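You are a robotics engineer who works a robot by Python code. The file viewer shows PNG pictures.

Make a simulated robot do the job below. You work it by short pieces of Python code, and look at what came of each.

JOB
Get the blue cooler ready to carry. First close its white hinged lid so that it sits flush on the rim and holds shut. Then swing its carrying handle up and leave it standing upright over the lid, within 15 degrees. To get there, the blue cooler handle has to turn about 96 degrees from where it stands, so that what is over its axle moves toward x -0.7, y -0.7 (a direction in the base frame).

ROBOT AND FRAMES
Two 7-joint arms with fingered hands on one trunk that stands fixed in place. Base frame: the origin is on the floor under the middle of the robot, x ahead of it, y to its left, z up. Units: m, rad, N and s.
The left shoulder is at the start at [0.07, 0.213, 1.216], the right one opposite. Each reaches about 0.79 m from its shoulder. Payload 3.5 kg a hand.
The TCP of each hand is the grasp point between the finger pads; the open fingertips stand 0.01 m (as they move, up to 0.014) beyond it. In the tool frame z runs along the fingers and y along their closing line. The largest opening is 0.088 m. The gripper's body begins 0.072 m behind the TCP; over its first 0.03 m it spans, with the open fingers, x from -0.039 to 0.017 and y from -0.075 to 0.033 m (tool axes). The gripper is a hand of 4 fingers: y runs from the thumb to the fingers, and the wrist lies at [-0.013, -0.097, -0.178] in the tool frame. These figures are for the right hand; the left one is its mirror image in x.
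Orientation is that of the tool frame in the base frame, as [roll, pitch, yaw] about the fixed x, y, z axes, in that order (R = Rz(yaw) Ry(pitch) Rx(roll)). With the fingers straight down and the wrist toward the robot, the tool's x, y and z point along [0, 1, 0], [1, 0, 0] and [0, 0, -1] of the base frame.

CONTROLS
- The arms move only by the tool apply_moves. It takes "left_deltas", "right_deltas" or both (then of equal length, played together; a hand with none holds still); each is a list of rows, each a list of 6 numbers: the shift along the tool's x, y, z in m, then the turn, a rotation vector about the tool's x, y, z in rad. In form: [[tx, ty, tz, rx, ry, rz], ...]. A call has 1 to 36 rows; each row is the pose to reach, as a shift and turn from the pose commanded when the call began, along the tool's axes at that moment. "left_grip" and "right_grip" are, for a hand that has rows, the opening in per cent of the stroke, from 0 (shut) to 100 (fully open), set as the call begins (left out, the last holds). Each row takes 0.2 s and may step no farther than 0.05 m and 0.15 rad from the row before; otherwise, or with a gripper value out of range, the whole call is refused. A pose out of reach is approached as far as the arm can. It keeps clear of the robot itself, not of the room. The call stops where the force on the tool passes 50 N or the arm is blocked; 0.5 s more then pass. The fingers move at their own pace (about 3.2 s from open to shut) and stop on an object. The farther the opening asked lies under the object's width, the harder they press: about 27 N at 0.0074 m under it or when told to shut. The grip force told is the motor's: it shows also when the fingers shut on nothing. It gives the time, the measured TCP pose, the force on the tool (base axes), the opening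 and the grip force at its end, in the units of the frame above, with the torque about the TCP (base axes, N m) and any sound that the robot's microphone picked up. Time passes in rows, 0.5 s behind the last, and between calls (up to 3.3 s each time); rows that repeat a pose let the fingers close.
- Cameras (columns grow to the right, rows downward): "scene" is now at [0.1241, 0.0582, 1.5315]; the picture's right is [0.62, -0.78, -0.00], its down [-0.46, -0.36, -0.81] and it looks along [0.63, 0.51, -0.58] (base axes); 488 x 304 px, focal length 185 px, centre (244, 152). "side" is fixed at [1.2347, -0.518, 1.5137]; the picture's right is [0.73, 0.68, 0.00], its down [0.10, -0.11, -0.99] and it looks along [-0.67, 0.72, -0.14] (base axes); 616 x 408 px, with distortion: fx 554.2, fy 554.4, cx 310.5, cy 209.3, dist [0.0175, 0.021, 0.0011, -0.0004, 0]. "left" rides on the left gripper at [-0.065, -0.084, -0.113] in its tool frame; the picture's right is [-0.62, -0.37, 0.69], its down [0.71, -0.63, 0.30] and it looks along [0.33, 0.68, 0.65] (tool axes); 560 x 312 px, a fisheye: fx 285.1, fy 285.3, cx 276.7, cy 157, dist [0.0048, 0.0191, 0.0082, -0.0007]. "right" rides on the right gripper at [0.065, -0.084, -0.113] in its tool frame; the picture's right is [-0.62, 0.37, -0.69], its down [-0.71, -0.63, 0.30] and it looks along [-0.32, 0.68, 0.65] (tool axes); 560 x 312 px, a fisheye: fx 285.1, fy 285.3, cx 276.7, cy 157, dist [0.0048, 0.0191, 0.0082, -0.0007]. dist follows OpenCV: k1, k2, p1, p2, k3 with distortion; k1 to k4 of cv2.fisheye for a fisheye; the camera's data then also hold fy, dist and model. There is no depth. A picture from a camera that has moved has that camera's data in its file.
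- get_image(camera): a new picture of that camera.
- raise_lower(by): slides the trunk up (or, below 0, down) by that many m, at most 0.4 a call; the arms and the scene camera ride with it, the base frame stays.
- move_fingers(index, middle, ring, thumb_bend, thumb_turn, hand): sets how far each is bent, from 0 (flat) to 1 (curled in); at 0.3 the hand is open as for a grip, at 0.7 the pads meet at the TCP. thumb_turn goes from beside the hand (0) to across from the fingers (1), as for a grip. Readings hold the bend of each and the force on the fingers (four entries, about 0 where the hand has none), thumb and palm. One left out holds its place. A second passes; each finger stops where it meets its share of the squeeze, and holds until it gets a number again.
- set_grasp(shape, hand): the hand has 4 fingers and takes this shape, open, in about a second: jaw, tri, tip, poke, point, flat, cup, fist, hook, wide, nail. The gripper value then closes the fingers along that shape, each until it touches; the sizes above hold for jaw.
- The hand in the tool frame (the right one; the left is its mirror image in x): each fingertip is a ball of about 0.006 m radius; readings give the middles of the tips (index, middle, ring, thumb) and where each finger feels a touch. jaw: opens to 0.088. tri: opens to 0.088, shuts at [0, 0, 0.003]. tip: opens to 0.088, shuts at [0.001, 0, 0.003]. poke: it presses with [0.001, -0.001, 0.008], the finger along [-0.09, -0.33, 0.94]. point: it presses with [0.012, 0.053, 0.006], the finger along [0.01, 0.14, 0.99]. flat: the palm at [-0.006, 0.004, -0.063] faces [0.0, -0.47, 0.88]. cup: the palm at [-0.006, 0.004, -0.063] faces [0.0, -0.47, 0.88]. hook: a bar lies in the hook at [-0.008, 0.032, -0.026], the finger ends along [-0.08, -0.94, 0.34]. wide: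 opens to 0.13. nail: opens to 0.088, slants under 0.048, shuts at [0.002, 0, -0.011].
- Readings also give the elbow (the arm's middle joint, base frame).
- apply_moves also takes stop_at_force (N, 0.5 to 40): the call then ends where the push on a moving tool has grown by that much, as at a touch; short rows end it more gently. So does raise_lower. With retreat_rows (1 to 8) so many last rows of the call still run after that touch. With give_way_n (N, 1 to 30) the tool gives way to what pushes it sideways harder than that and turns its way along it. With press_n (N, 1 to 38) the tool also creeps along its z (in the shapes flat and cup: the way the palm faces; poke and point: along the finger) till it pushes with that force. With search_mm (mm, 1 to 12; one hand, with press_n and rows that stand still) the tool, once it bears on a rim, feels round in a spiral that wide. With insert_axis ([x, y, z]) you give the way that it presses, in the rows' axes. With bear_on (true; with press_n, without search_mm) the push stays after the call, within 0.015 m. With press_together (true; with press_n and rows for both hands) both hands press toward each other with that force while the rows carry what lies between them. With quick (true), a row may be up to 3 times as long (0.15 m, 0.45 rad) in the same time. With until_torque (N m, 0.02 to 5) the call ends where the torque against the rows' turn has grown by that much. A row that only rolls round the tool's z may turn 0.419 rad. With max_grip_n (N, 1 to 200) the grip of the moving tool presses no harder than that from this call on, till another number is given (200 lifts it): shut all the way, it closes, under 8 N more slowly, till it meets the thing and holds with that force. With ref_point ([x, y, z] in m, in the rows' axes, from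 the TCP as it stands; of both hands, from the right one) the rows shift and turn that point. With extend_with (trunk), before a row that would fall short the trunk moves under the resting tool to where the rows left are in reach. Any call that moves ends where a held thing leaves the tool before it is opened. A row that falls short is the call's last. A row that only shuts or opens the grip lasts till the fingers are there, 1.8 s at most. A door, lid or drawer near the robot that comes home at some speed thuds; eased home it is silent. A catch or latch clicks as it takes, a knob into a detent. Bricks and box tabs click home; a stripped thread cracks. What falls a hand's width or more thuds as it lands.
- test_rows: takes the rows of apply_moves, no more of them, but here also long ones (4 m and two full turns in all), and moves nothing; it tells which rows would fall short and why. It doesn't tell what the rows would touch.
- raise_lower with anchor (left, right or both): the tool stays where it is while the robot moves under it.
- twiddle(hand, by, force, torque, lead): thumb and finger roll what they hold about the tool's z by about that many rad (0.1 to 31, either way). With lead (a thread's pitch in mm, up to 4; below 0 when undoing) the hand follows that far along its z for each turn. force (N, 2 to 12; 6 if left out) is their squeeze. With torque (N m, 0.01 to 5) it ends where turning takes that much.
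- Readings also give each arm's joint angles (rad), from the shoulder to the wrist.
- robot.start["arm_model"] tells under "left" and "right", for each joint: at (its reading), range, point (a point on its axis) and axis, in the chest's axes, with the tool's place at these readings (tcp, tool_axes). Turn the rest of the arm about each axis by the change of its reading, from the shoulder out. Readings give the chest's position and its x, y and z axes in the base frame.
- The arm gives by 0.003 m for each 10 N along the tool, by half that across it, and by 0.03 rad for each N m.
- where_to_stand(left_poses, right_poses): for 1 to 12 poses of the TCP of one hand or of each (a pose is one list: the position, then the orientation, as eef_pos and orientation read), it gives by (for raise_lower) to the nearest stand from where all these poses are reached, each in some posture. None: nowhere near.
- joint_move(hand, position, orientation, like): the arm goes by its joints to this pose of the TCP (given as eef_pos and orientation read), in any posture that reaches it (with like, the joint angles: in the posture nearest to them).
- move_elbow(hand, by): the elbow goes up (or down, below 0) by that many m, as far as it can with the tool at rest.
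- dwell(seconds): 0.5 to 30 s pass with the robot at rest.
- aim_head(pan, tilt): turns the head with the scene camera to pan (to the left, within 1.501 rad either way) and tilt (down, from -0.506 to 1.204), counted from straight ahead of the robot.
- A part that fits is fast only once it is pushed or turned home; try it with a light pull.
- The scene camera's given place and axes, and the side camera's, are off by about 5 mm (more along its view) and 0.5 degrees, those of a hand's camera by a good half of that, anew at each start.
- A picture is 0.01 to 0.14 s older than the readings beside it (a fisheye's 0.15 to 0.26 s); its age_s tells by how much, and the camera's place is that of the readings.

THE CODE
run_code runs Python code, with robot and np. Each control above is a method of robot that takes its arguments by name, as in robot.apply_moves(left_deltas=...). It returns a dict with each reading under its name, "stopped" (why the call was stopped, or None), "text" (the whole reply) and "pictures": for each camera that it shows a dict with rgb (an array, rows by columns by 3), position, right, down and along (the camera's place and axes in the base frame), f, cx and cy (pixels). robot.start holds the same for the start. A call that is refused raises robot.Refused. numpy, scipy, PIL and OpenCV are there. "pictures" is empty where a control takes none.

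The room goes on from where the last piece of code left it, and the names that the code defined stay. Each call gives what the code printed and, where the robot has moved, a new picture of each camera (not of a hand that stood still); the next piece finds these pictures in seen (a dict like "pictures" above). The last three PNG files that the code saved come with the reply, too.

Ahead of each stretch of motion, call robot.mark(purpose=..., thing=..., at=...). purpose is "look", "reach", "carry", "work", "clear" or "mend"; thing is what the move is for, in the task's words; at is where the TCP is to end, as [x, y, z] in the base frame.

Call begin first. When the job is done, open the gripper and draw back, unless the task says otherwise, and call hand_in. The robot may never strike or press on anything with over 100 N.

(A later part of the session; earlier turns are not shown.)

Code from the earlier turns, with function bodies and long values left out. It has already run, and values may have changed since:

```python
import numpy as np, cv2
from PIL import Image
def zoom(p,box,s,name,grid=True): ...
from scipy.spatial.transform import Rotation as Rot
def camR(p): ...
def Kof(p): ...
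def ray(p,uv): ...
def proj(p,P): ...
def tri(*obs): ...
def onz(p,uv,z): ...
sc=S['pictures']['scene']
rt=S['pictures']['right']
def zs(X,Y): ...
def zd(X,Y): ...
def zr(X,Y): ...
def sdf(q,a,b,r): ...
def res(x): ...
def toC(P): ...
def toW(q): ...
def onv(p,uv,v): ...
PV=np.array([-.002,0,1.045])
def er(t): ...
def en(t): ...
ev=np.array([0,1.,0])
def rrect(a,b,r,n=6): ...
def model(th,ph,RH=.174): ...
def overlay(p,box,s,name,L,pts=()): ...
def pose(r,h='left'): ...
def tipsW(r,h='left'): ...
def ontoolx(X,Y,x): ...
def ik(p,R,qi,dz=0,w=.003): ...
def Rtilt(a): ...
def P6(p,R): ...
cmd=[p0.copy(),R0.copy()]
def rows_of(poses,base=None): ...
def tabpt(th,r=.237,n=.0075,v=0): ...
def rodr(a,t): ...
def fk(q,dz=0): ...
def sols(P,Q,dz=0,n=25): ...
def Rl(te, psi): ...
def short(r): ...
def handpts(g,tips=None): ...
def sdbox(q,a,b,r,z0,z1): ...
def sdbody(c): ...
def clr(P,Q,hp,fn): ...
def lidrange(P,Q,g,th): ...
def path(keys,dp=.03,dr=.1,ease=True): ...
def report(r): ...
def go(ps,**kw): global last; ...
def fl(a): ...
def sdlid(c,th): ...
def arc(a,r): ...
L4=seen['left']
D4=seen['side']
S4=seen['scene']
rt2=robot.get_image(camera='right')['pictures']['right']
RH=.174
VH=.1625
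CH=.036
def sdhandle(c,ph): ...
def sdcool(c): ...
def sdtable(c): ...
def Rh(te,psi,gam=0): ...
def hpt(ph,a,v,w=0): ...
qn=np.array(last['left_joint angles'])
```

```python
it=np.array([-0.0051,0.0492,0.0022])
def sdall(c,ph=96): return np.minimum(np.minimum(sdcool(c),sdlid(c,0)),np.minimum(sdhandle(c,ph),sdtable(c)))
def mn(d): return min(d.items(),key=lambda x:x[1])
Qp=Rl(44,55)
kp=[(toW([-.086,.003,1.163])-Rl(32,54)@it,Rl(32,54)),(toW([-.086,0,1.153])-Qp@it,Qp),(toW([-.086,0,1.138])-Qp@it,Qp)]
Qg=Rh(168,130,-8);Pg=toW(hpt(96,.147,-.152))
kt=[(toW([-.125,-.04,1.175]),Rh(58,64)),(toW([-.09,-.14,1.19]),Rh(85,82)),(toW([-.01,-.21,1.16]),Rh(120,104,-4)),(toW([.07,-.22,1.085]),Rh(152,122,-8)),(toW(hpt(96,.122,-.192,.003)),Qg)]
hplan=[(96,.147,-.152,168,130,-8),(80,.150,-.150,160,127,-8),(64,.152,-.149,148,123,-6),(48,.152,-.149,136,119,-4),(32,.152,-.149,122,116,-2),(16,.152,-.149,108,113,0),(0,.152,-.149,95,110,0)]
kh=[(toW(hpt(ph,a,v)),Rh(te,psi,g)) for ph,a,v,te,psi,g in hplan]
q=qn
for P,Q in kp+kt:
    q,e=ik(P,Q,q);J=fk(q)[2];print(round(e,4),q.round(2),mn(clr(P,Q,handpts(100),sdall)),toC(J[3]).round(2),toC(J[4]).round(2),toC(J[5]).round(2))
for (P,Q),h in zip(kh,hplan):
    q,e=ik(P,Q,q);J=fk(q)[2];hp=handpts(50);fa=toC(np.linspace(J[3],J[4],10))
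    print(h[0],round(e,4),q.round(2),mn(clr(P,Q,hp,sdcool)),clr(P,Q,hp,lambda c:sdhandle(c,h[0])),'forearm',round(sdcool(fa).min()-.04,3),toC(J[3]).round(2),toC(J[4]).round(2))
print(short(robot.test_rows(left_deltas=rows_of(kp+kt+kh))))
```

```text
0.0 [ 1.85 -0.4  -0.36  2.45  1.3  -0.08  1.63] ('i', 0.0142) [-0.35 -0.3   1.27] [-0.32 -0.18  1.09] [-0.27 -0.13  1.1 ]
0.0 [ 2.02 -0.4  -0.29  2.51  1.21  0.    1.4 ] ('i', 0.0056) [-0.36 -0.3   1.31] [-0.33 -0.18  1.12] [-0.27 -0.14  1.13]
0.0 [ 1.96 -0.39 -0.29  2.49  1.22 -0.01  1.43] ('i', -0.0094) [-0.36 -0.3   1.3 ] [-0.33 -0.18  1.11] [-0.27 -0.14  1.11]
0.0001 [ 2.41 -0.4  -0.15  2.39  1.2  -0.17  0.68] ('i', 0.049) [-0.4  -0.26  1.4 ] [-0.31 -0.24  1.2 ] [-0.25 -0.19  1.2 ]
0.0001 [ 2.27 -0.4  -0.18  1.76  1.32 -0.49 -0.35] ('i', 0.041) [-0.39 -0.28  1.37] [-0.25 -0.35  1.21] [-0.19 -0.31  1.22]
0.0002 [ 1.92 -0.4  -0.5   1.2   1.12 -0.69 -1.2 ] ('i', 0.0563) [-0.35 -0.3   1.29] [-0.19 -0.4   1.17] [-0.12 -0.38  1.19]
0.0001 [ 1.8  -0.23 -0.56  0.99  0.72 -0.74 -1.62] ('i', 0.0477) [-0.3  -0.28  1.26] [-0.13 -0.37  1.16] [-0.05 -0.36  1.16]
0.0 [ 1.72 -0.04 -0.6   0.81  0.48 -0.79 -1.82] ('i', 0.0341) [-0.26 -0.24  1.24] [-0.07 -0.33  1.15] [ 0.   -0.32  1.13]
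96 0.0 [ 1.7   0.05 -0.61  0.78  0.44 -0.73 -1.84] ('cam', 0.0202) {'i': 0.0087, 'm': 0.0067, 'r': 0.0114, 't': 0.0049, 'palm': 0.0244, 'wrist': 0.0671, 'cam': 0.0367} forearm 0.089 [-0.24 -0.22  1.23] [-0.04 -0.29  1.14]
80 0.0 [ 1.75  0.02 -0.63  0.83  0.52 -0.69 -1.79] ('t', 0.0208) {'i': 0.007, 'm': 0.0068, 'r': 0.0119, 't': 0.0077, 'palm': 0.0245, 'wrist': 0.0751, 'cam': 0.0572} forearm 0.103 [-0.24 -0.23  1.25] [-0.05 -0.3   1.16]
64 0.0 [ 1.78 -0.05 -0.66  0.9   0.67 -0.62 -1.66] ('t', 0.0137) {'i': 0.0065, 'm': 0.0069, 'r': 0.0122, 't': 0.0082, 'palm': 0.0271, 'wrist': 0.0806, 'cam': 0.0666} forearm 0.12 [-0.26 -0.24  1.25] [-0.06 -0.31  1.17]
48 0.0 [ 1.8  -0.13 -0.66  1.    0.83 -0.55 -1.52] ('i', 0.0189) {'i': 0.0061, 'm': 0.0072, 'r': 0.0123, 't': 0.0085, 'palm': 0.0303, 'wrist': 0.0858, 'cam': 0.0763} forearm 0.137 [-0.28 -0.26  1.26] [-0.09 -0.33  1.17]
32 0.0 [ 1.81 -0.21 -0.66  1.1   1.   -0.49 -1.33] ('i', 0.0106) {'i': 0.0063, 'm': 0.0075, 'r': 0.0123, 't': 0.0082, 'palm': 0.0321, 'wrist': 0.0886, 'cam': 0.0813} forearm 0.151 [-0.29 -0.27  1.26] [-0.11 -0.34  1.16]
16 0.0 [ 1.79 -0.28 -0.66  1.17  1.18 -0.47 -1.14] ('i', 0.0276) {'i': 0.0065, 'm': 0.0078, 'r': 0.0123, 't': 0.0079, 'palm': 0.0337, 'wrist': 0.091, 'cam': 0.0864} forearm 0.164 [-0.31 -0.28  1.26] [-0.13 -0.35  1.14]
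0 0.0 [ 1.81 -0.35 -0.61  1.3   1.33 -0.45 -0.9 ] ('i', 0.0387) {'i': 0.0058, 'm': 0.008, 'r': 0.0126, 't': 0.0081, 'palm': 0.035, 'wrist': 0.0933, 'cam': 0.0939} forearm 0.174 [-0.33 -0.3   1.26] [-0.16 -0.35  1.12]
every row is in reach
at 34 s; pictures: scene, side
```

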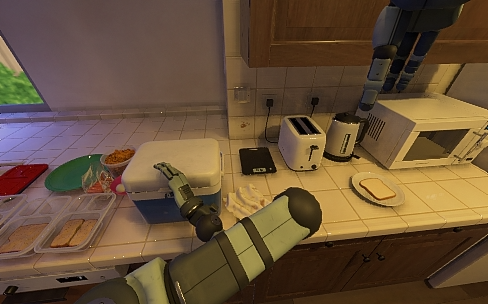

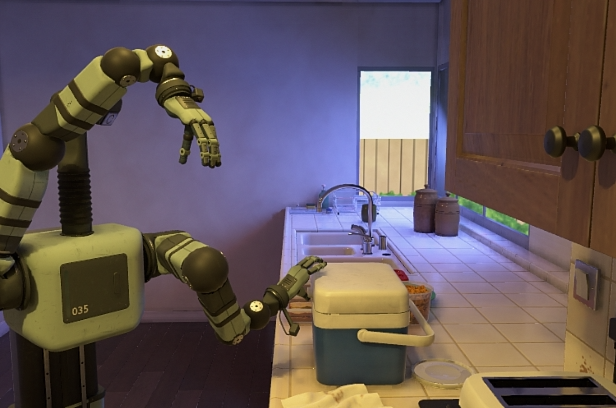

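```python
kp=[(toW([-.085,-.004,1.162])-Rl(33,54)@it,Rl(33,54)),(toW([-.085,-.014,1.153])-Qp@it,Qp),(toW([-.085,-.014,1.139])-Qp@it,Qp)]
ps=path(kp,.004,.06,ease=False);t=robot.test_rows(left_deltas=rows_of(ps));print(len(ps),short(t))
print([clr(P,Q,handpts(100),sdall)['t'] for P,Q in ps])
if 'every row' in t['text']:
    robot.mark(purpose='work',thing='white hinged lid',at=fl(kp[-1][0]))
    r=go(ps,stop_at_force=8)
```

```text
11 every row is in reach
[0.0064, 0.01, 0.0135, 0.0169, 0.0207, 0.0247, 0.0279, 0.0289, 0.0297, 0.0309, 0.0324]
stopped None t 36.4 tcpC [-0.1266 -0.0125  1.1114] err [-0.0035  0.0004  0.004 ] 0.013 F(uvz) [-0.8478 -0.1459  5.3   ]
tipsC [[-0.0881 -0.0146  1.1485]
 [-0.0964 -0.0045  1.1515]
 [-0.1056 -0.0001  1.1607]
 [-0.1606 -0.0114  1.075 ]]
time_s: 36.4
left_eef_pos: [0.2961, 0.4728, 1.1114]
left_orientation: [2.062, -0.6, -3.126]
left_contact_force: [-0.5, -0.7, 5.3]
left_ft_torque: [0.12, -0.15, 0.01]
left_width: 0.0857
left_grip_force: 0.1
left_shape: jaw
left_bend: [0.27, 0.3, 0.3, 0.3, 0.97]
left_finger forces: [5.4, 0.0, 0.0, 0.0, 0.1, 0.1]
left_fingertips: [[-0.0032, 0.0534, 0.0], [0.0092, 0.0499, 0.0036], [0.0224, 0.0502, -0.0002], [0.0003, -0.0498, 0.0009]]
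left_touch: [[-0.0054, 0.0506, 0.0019], -, -, -]
left_joint angles: [2.011, -0.356, -0.199, 2.478, 1.318, -0.059, 1.407]
left_elbow: [0.3349, 0.1177, 1.3096]
left joints allow a turn about the tool's z of: [0.0, -2.618]
trunk travel left (down, up): [-0.779, 0.061]
chest position: [0.0017, -0.0008, 1.2154]
chest axes: [[1.0, 0.0, -0.002], [0.0, 1.0, -0.0001], [0.002, 0.0001, 1.0]]
head pan, tilt: [0.674, 0.623]
at 36 s; pictures: scene, left, side
```

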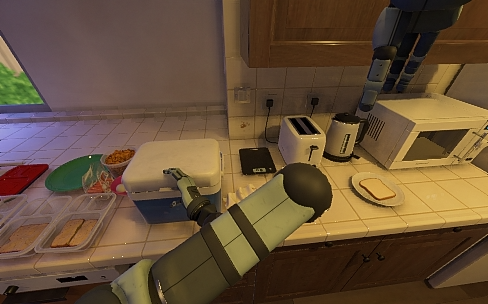

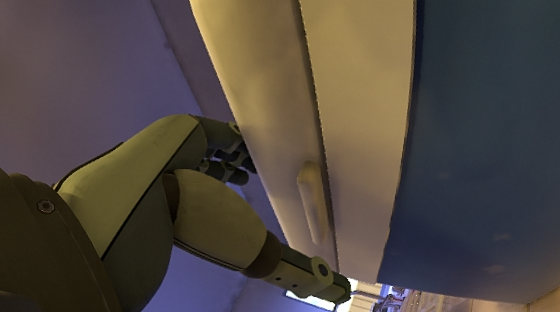

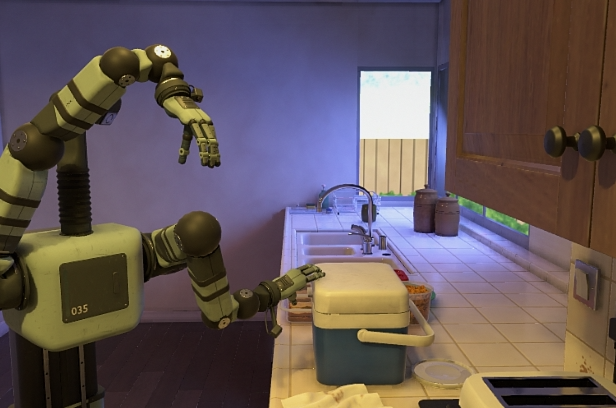

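```python
kt[0]=(toW([-.127,-.05,1.168]),Rh(58,64))
ps=path(kt,.04,.135);t=robot.test_rows(left_deltas=rows_of(ps));print(len(ps),short(t))
print([mn(clr(P,Q,handpts(100),sdall)) for P,Q in ps])
al=[tuple(cmd)]+ps;print(max(Rot.from_matrix(a[1].T@b[1]).magnitude() for a,b in zip(al[:-1],al[1:])),max(np.linalg.norm(a[0]-b[0]) for a,b in zip(al[:-1],al[1:])))
if 'every row' in t['text']:
    robot.mark(purpose='reach',thing='blue cooler handle',at=fl(Pg))
    r=go(ps,left_grip=70)
```

```text
25 every row is in reach
[('i', 0.0048), ('i', 0.0195), ('i', 0.0333), ('i', 0.0418), ('i', 0.0444), ('i', 0.0461), ('i', 0.0464), ('i', 0.0449), ('i', 0.0416), ('i', 0.0383), ('i', 0.0369), ('i', 0.0402), ('i', 0.0464), ('i', 0.0528), ('i', 0.0571), ('i', 0.0604), ('i', 0.0603), ('i', 0.0558), ('i', 0.0504), ('i', 0.048), ('i', 0.0474), ('i', 0.0428), ('i', 0.0382), ('i', 0.0364), ('i', 0.0341)]
0.13144441071534343 0.022129193256735177
stopped None t 42.0 tcpC [ 0.1184 -0.1906  1.0348] err [-0.0012  0.0014 -0.0004] 0.003 F(uvz) [0.2095 0.4961 0.2   ]
tipsC [[ 0.1208 -0.1894  0.997 ]
 [ 0.1308 -0.1982  1.0001]
 [ 0.1403 -0.2096  1.0029]
 [ 0.1159 -0.1842  1.071 ]]
time_s: 42.0
left_eef_pos: [0.5955, 0.5186, 1.0348]
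left_orientation: [-1.575, -0.162, 0.073]
left_contact_force: [-0.2, 0.5, 0.2]
left_ft_torque: [-0.01, 0.0, 0.02]
left_width: 0.0612
left_grip_force: 0.0
left_shape: jaw
left_bend: [0.42, 0.42, 0.42, 0.42, 0.99]
left_finger forces: [0.0, 0.0, 0.0, 0.0, 0.1, 0.1]
left_fingertips: [[-0.0051, 0.0375, 0.0026], [0.0086, 0.0366, 0.0024], [0.0235, 0.0362, -0.0001], [-0.0001, -0.0367, 0.003]]
left_joint angles: [1.744, -0.017, -0.48, 0.817, 0.627, -0.733, -1.939]
left_elbow: [0.3656, 0.2222, 1.2448]
left joints allow a turn about the tool's z of: [0.349, -2.094]
trunk travel left (down, up): [-0.779, 0.061]
chest position: [0.0032, 0.002, 1.2164]
chest axes: [[1.0, 0.0, -0.0032], [0.0, 1.0, -0.0012], [0.0032, 0.0012, 1.0]]
head pan, tilt: [0.674, 0.623]
at 42 s; pictures: scene, left, side
```

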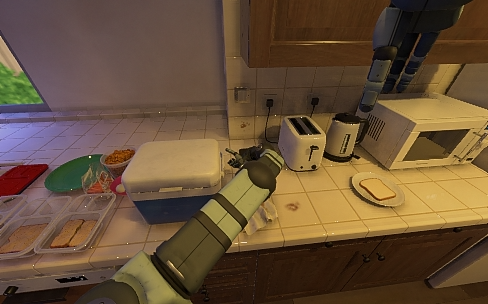

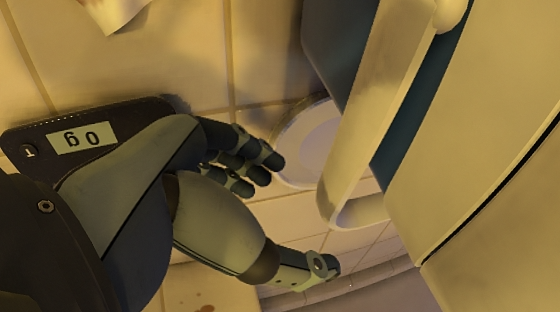

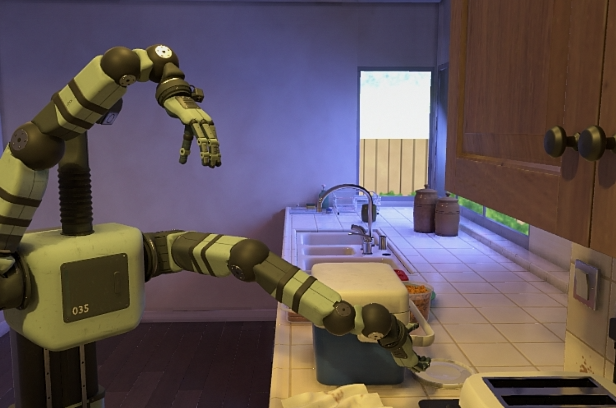

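```python
L5=seen['left'];D5=seen['side']
def hmodel(ph):
    pts=[(0,-VH)]+[(RH-CH+CH*np.sin(t),-VH+CH-CH*np.cos(t)) for t in np.linspace(0,np.pi/2,7)];pts+=[(a,-b) for a,b in pts[::-1]]
    return [np.array([hpt(ph,a,b,w) for a,b in pts]) for w in(-.0125,.0125)]
print(toC(L5['position']))
overlay(L5,(200,0,560,312),3,'a.png',hmodel(96)+[model(0,96)[0][17:24]],tipsW(last))
overlay(D5,(300,260,470,400),6,'b.png',hmodel(96),tipsW(last))
```

```text
[-0.0132 -0.226   1.1103]
at 42 s; pictures: a.png, b.png
```

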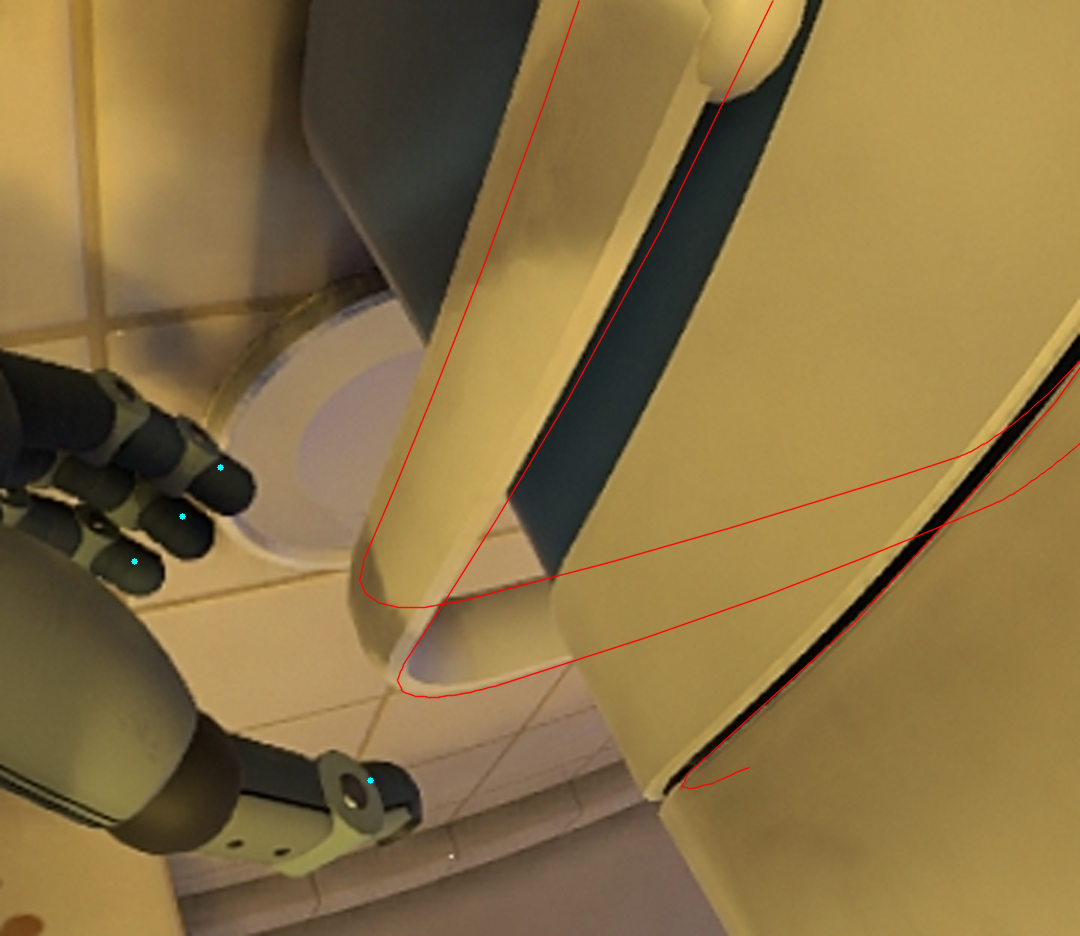

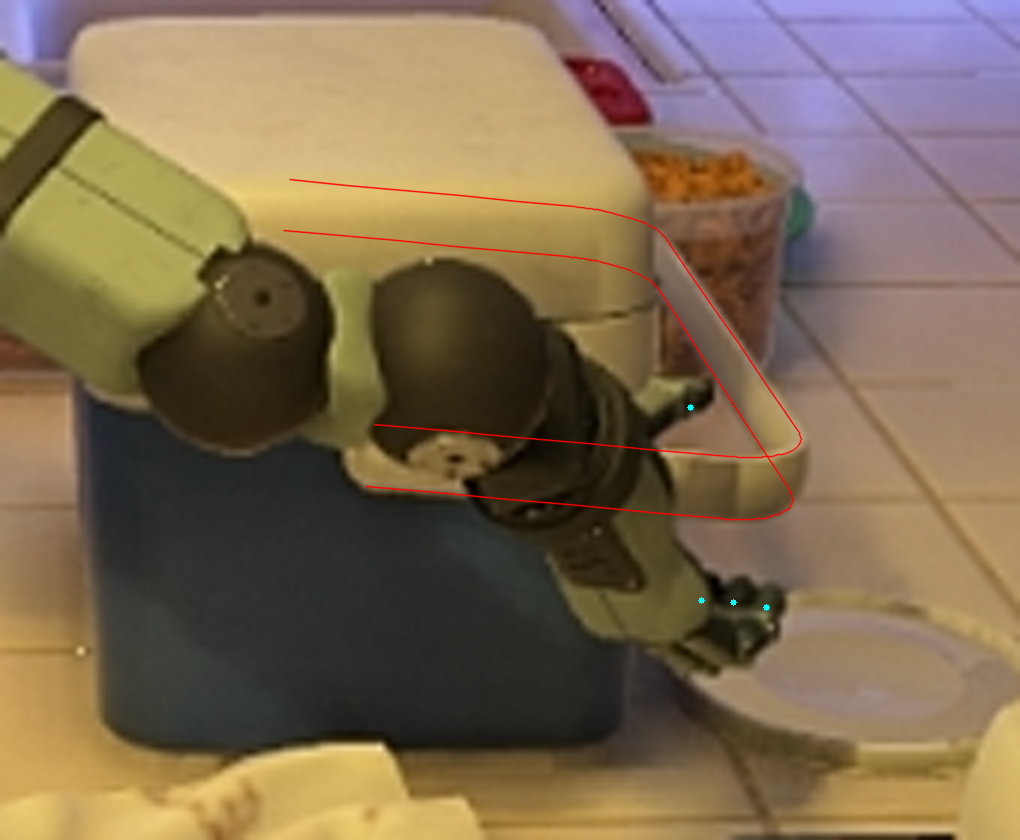

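```python
Pg=toW(hpt(96,.148,-.151,.002))
ps=path([(Pg,Qg)],.012,.06)
print([mn(clr(P,Q,handpts(50),sdall)) for P,Q in ps])
t=robot.test_rows(left_deltas=rows_of(ps+kh[1:]));print(short(t))
if 'every row' in t['text']:
    robot.mark(purpose='reach',thing='blue cooler handle',at=fl(Pg))
    r=go(ps,left_grip=48,stop_at_force=6)
    if not r['stopped']:
        robot.mark(purpose='work',thing='blue cooler handle',at=fl(kh[3][0]))
        HP=np.array(hplan)[::-1]
        def hpose(ph):
            a,v,te,psi,g=[np.interp(ph,HP[:,0],HP[:,i]) for i in range(1,6)];return toW(hpt(ph,a,v)),Rh(te+min(ph,0),psi,g)
        r=go([hpose(ph) for ph in np.linspace(92,48,12)],stop_at_force=10)
```

```text
[('i', 0.0176), ('i', 0.0125), ('i', 0.0083), ('i', 0.007), ('m', 0.0053), ('m', 0.0048)]
every row is in reach
stopped None t 44.9 tcpC [ 0.1436 -0.15    1.0321] err [-0.0018  0.001   0.0006] 0.003 F(uvz) [0.7049 0.428  0.9   ]
tipsC [[ 0.1449 -0.1476  1.0046]
 [ 0.1557 -0.1559  1.0063]
 [ 0.1637 -0.1679  1.0088]
 [ 0.1423 -0.1453  1.0582]]
time_s: 44.9
left_eef_pos: [0.5849, 0.5651, 1.0321]
left_orientation: [-1.575, -0.162, 0.073]
left_contact_force: [0.2, 0.8, 0.9]
left_ft_torque: [-0.02, 0.02, 0.03]
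left_width: 0.0417
left_grip_force: 0.1
left_shape: jaw
left_bend: [0.51, 0.51, 0.5, 0.51, 1.0]
left_finger forces: [0.1, 0.0, 0.1, 0.0, 0.1, 0.0]
left_fingertips: [[-0.005, 0.027, 0.0028], [0.0087, 0.0275, 0.0035], [0.0227, 0.0273, -0.0004], [0.0002, -0.0264, 0.0026]]
left_joint angles: [1.735, 0.073, -0.503, 0.805, 0.565, -0.679, -1.953]
left_elbow: [0.3637, 0.2479, 1.2374]
left joints allow a turn about the tool's z of: [0.349, -2.094]
trunk travel left (down, up): [-0.779, 0.061]
chest position: [0.0032, 0.0023, 1.2164]
chest axes: [[1.0, 0.0, -0.0032], [0.0, 1.0, -0.0015], [0.0032, 0.0015, 1.0]]
head pan, tilt: [0.674, 0.623]
stopped None t 50.2 tcpC [ 0.1084 -0.149   1.1477] err [-0.0026  0.      0.001 ] 0.005 F(uvz) [-0.0688 -0.3539 -1.6   ]
tipsC [[ 0.1244 -0.1458  1.1254]
 [ 0.1345 -0.1516  1.1345]
 [ 0.1407 -0.1621  1.141 ]
 [ 0.092  -0.1451  1.1682]]
time_s: 50.2
left_eef_pos: [0.5591, 0.5411, 1.1477]
left_orientation: [-1.204, -0.65, 0.121]
left_contact_force: [0.2, -0.3, -1.6]
left_ft_torque: [0.0, 0.01, -0.03]
left_width: 0.041
left_grip_force: 0.2
left_shape: jaw
left_bend: [0.51, 0.51, 0.5, 0.51, 1.0]
left_finger forces: [0.0, 0.7, 0.0, 0.0, 0.0, 0.0]
left_fingertips: [[-0.005, 0.027, 0.0028], [0.0097, 0.0274, 0.0044], [0.0227, 0.0273, -0.0004], [0.0002, -0.0264, 0.0026]]
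left_touch: [-, [0.0091, 0.0224, 0.0032], -, -]
left_joint angles: [1.845, -0.098, -0.545, 1.011, 0.93, -0.476, -1.599]
left_elbow: [0.36, 0.197, 1.2727]
left joints allow a turn about the tool's z of: [0.524, -1.745]
trunk travel left (down, up): [-0.779, 0.061]
chest position: [0.0033, 0.0019, 1.2164]
chest axes: [[1.0, 0.0, -0.0033], [0.0, 1.0, -0.0012], [0.0033, 0.0012, 1.0]]
head pan, tilt: [0.674, 0.623]
at 50 s; pictures: scene, left, side
```

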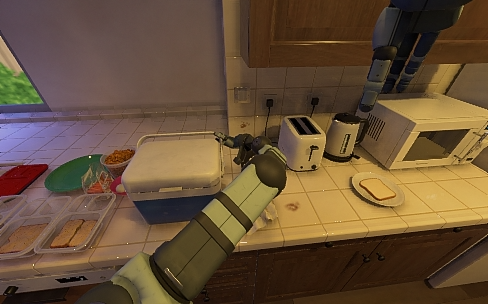

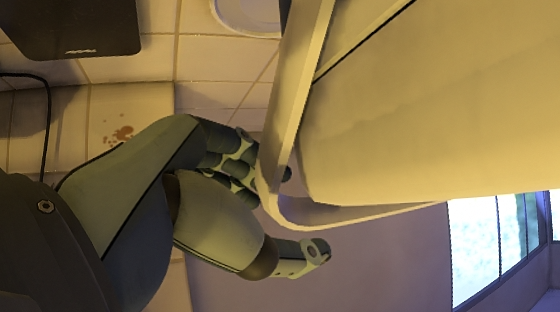

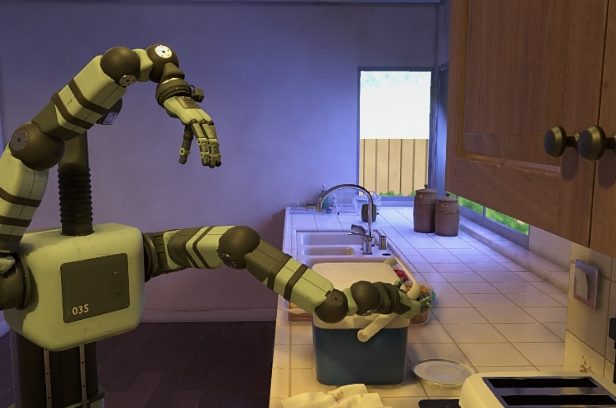

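```python
ps=[hpose(ph) for ph in np.linspace(44,-2.5,13)]
t=robot.test_rows(left_deltas=rows_of(ps));print(short(t))
if 'every row' in t['text']:
    robot.mark(purpose='work',thing='blue cooler handle',at=fl(ps[-1][0]))
    r=go(ps,stop_at_force=8)
    D6=robot.get_image(camera='side')['pictures']['side']
    overlay(D6,(280,210,450,400),5,'a.png',hmodel(0)+model(0,0)[:1],tipsW(last))
```

```text
every row is in reach
stopped None t 56.6 tcpC [-0.0097 -0.1472  1.1967] err [-0.0011  0.0018 -0.0002] 0.002 F(uvz) [-0.425   0.1392 -0.4   ]
tipsC [[ 0.0171 -0.1429  1.1918]
 [ 0.0178 -0.1466  1.2057]
 [ 0.0185 -0.1554  1.2167]
 [-0.036  -0.1448  1.1989]]
time_s: 56.6
left_eef_pos: [0.4739, 0.4593, 1.1967]
left_orientation: [-0.123, -1.218, -0.676]
left_contact_force: [-0.4, -0.2, -0.4]
left_ft_torque: [0.0, 0.0, 0.01]
left_width: 0.0417
left_grip_force: 0.0
left_shape: jaw
left_bend: [0.51, 0.51, 0.5, 0.51, 1.0]
left_finger forces: [0.1, 0.0, 0.0, 0.0, 0.0, 0.0]
left_fingertips: [[-0.005, 0.027, 0.0028], [0.0093, 0.0271, 0.004], [0.0227, 0.0273, -0.0004], [0.0002, -0.0264, 0.0026]]
left_joint angles: [1.826, -0.349, -0.56, 1.342, 1.388, -0.415, -0.857]
left_elbow: [0.3498, 0.1274, 1.2648]
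left joints allow a turn about the tool's z of: [1.745, -1.222]
trunk travel left (down, up): [-0.779, 0.061]
chest position: [0.003, 0.0015, 1.2163]
chest axes: [[1.0, 0.0, -0.003], [0.0, 1.0, -0.0008], [0.003, 0.0008, 1.0]]
head pan, tilt: [0.674, 0.623]
at 57 s; pictures: scene, left, side, a.png
```

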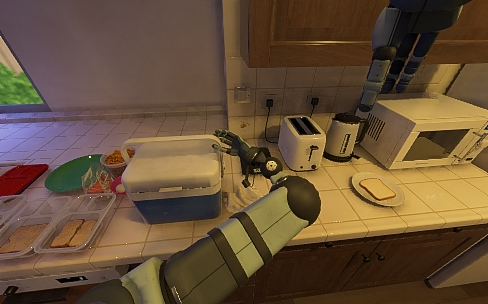

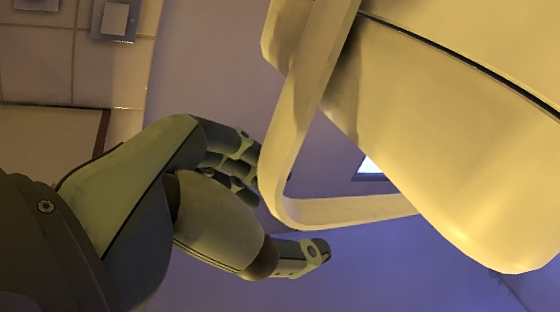

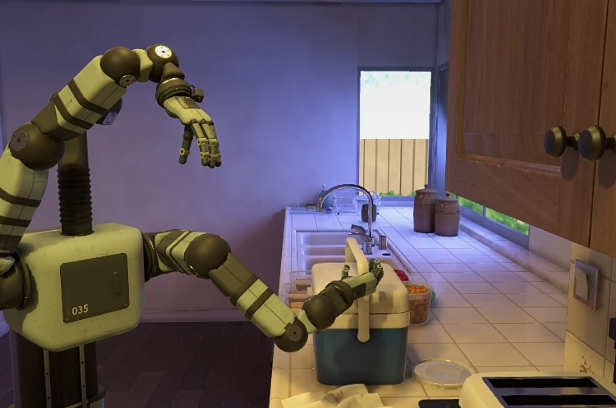

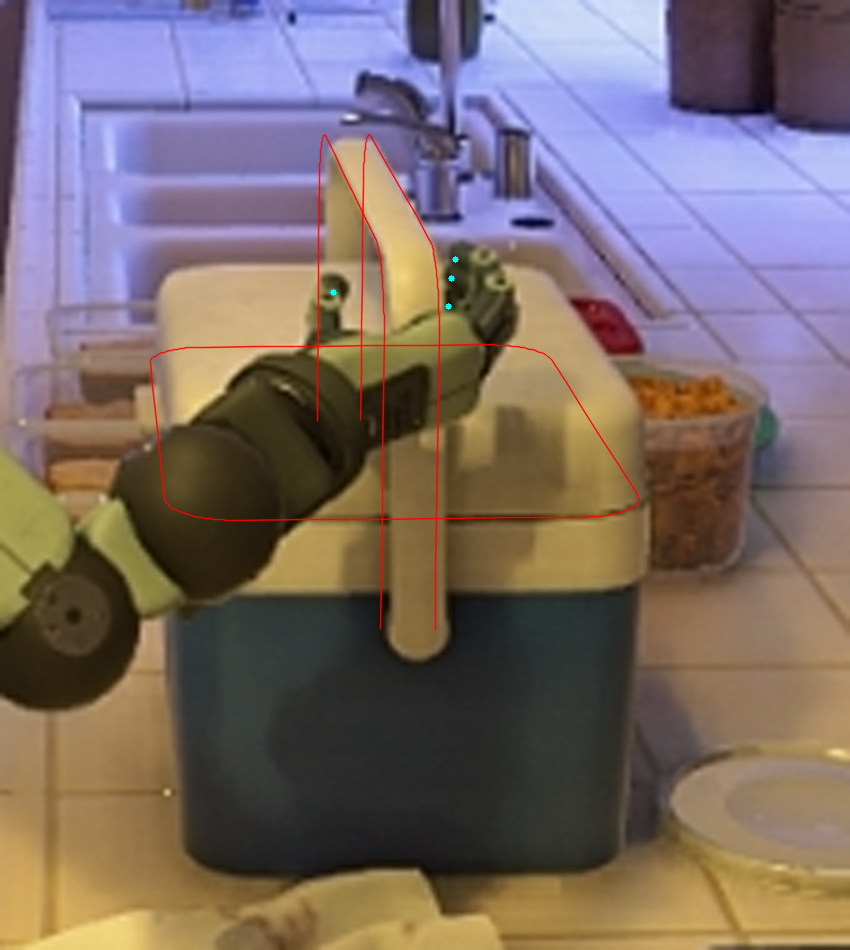

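```python
Qe=cmd[1].copy()
kr=[(toW([-.004,-.165,1.196]),Qe),(toW([-.004,-.205,1.198]),Rh(92,107)),(toW([-.03,-.275,1.225]),Rh(90,98))]
ps=path(kr,.016,.06)
print(len(ps),[mn(clr(P,Q,handpts(48),lambda c:sdall(c,0))) for P,Q in ps],[mn(clr(P,Q,handpts(100),lambda c:sdall(c,0))) for P,Q in ps])
t=robot.test_rows(left_deltas=rows_of(ps));print(short(t))
q=np.array(last['left_joint angles'])
for P,Q in kr:
    q,e=ik(P,Q,q);J=fk(q)[2];print(round(e,4),q.round(2),toC(J[3:6]).round(2).tolist())
if 'every row' in t['text']:
    robot.mark(purpose='clear',thing='blue cooler handle',at=fl(kr[-1][0]))
    r=go(ps,left_grip=100)
```

```text
12 [('i', 0.002), ('i', 0.0057), ('i', 0.0087), ('i', 0.0173), ('i', 0.0292), ('i', 0.0418), ('i', 0.0544), ('i', 0.0666), ('i', 0.0781), ('i', 0.0884), ('i', 0.0968), ('i', 0.1031)] [('i', 0.0186), ('i', 0.0237), ('i', 0.028), ('i', 0.0349), ('i', 0.043), ('i', 0.0527), ('i', 0.0626), ('i', 0.0726), ('i', 0.0821), ('i', 0.0908), ('i', 0.0982), ('i', 0.104)]
every row is in reach
0.0 [ 1.75 -0.34 -0.62  1.19  1.4  -0.47 -0.95] [[-0.33, -0.3, 1.24], [-0.16, -0.36, 1.11], [-0.1, -0.34, 1.15]]
0.0001 [ 1.64 -0.36 -0.78  0.91  1.43 -0.66 -1.11] [[-0.33, -0.3, 1.21], [-0.15, -0.4, 1.12], [-0.1, -0.38, 1.16]]
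0.0002 [ 1.47 -0.4  -1.44  0.63  1.21 -1.35 -1.12] [[-0.33, -0.3, 1.19], [-0.16, -0.44, 1.15], [-0.13, -0.45, 1.21]]
stopped None t 60.0 tcpC [-0.0324 -0.2739  1.2254] err [-0.0024  0.0011  0.0004] 0.006 F(uvz) [-0.2836  0.1399  0.1   ]
tipsC [[ 0.0174 -0.2711  1.2208]
 [ 0.0172 -0.2721  1.2343]
 [ 0.0188 -0.2769  1.2483]
 [-0.0823 -0.2729  1.2253]]
time_s: 60.0
left_eef_pos: [0.5469, 0.3533, 1.2254]
left_orientation: [-0.02, -1.426, -0.773]
left_contact_force: [-0.3, -0.1, 0.1]
left_ft_torque: [-0.01, 0.0, -0.01]
left_width: 0.081
left_grip_force: 0.0
left_shape: jaw
left_bend: [0.3, 0.3, 0.3, 0.36, 0.97]
left_finger forces: [0.1, 0.0, 0.1, 0.0, 0.0, 0.0]
left_fingertips: [[-0.0048, 0.0498, 0.0022], [0.0087, 0.0495, 0.0032], [0.0232, 0.0511, 0.0004], [-0.0004, -0.0499, 0.0008]]
left_joint angles: [1.496, -0.421, -1.375, 0.66, 1.276, -1.288, -1.169]
left_elbow: [0.3496, 0.1189, 1.1891]
left joints allow a turn about the tool's z of: [0.175, -1.222]
trunk travel left (down, up): [-0.779, 0.061]
chest position: [0.003, 0.0016, 1.2162]
chest axes: [[1.0, 0.0, -0.0033], [0.0, 1.0, -0.0006], [0.0033, 0.0006, 1.0]]
head pan, tilt: [0.674, 0.623]
at 60 s; pictures: scene, left, side
```

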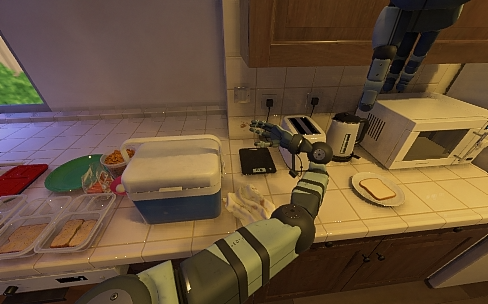

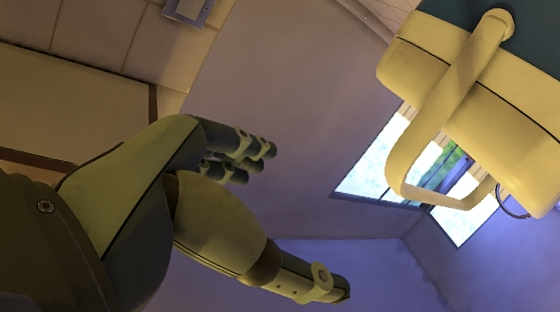

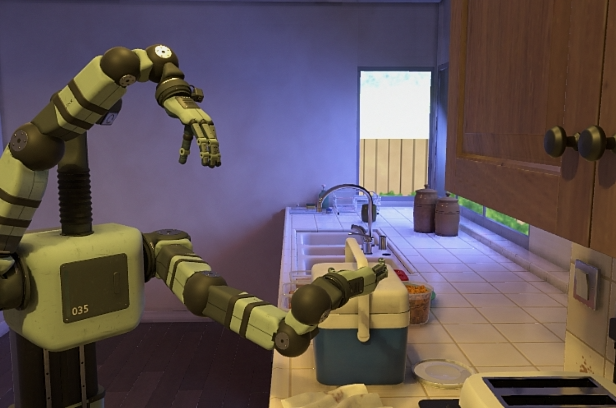

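```python
L7=robot.get_image(camera='left')['pictures']['left'];S7=robot.get_image(camera='scene')['pictures']['scene'];D7=robot.get_image(camera='side')['pictures']['side']
overlay(D7,(280,210,480,400),5,'a.png',hmodel(0)+model(0,0)[:1])
overlay(L7,(340,0,560,260),4,'b.png',hmodel(0))
Image.fromarray(cv2.resize(np.vstack([sc['rgb'][90:260,90:440],S7['rgb'][90:260,90:440]]),None,fx=3,fy=3,interpolation=cv2.INTER_CUBIC)).save('c.png')
```

```text
at 64 s; pictures: a.png, b.png, c.png
```

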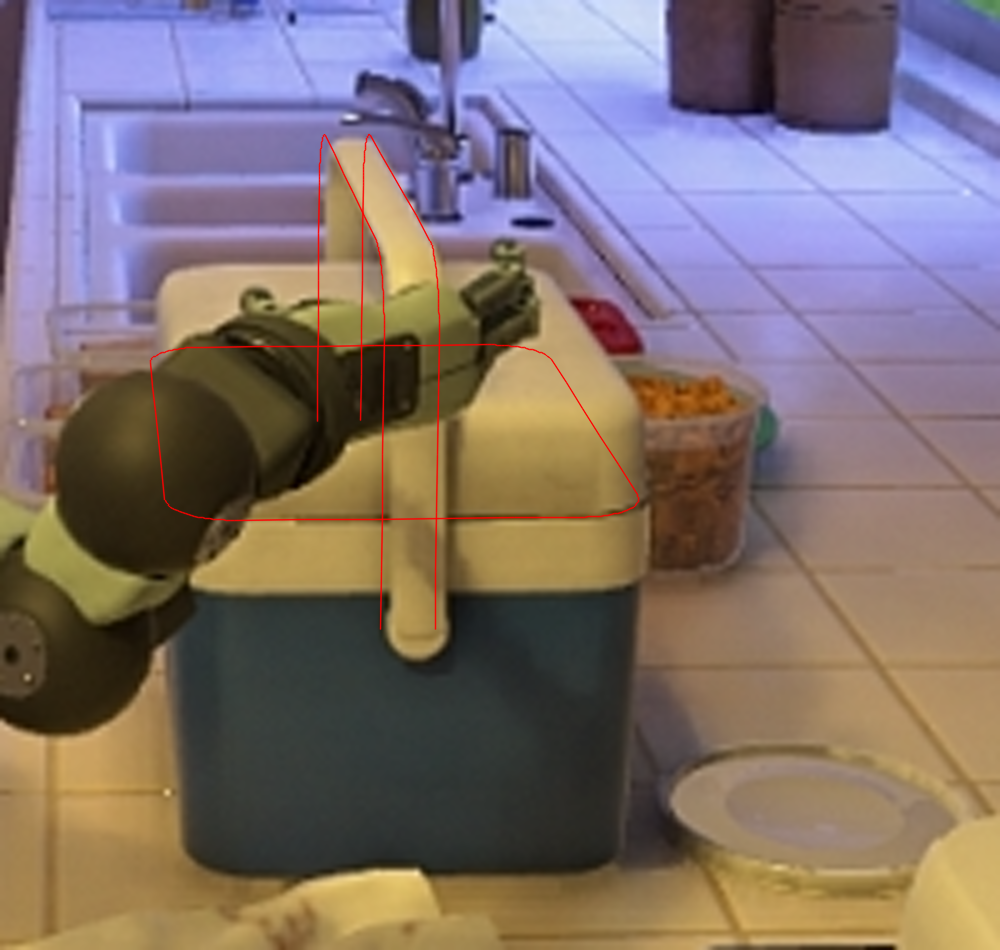

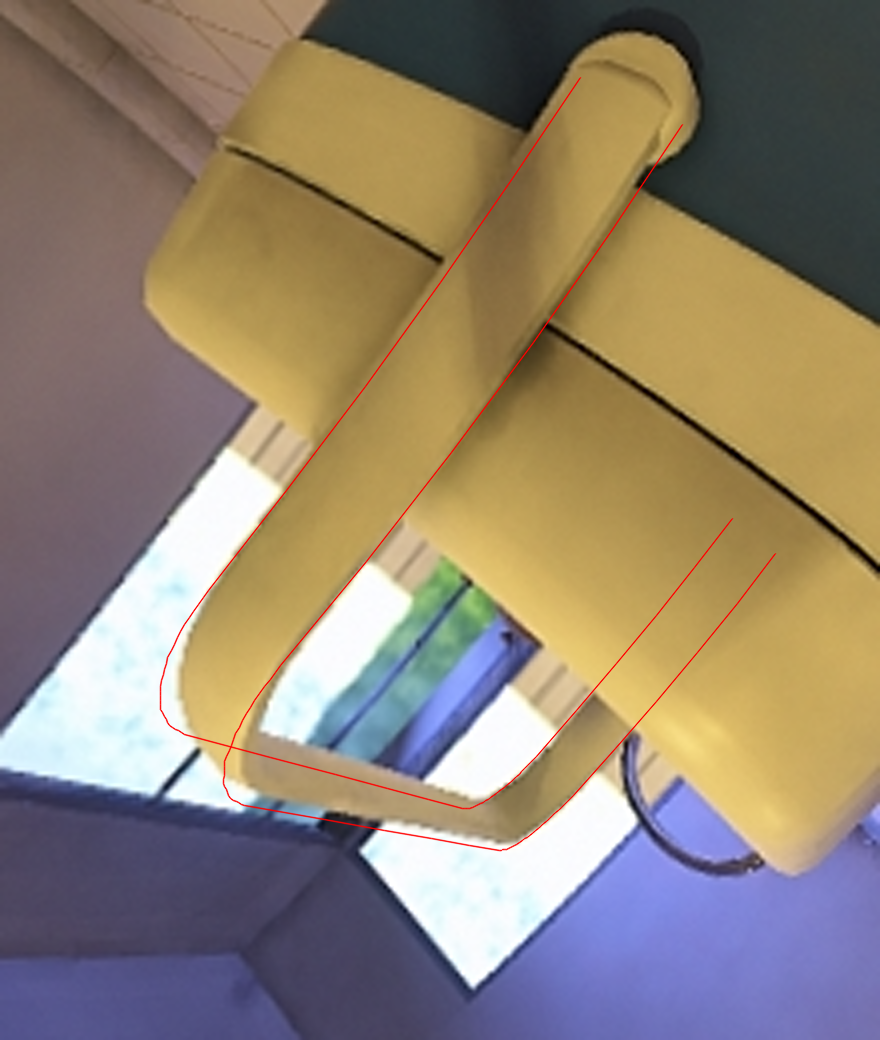

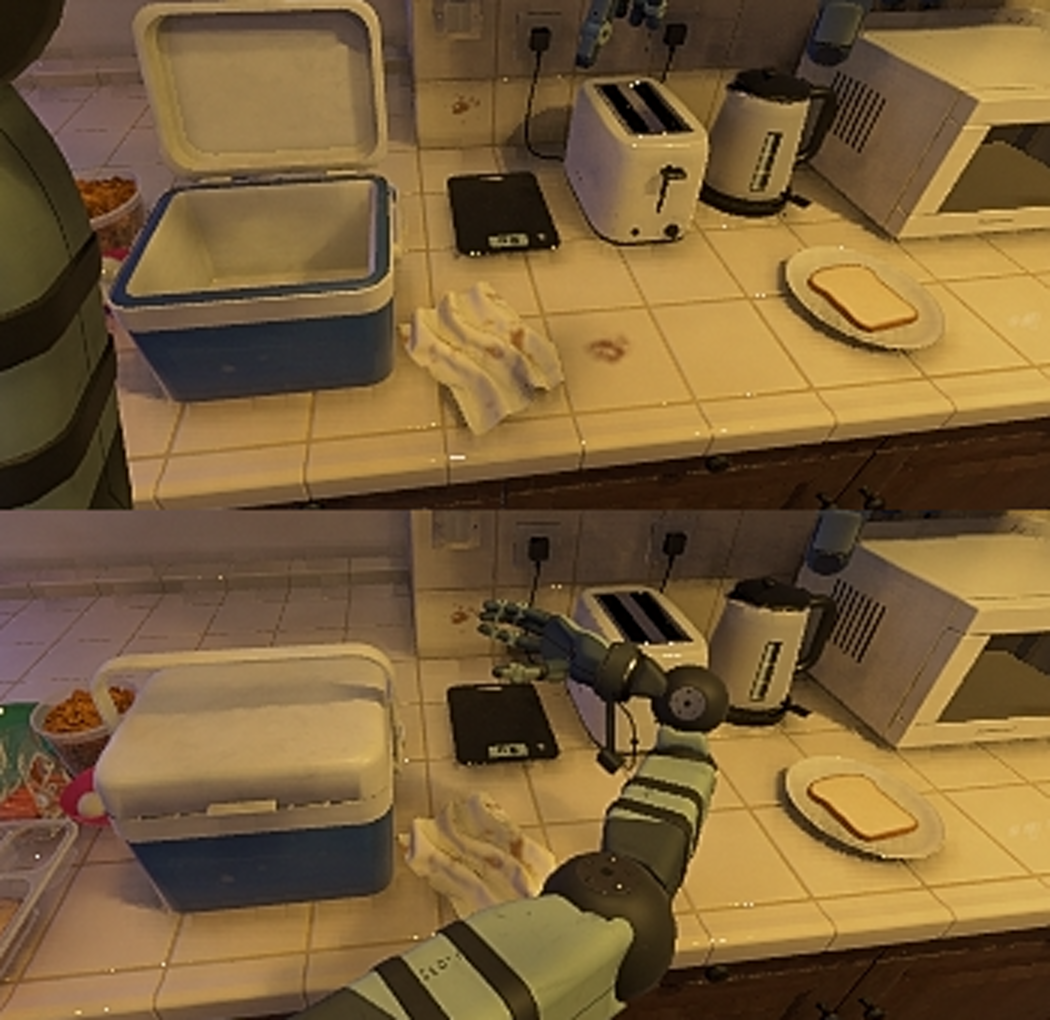

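Request:
hand_in()

```text
Handed in.
```

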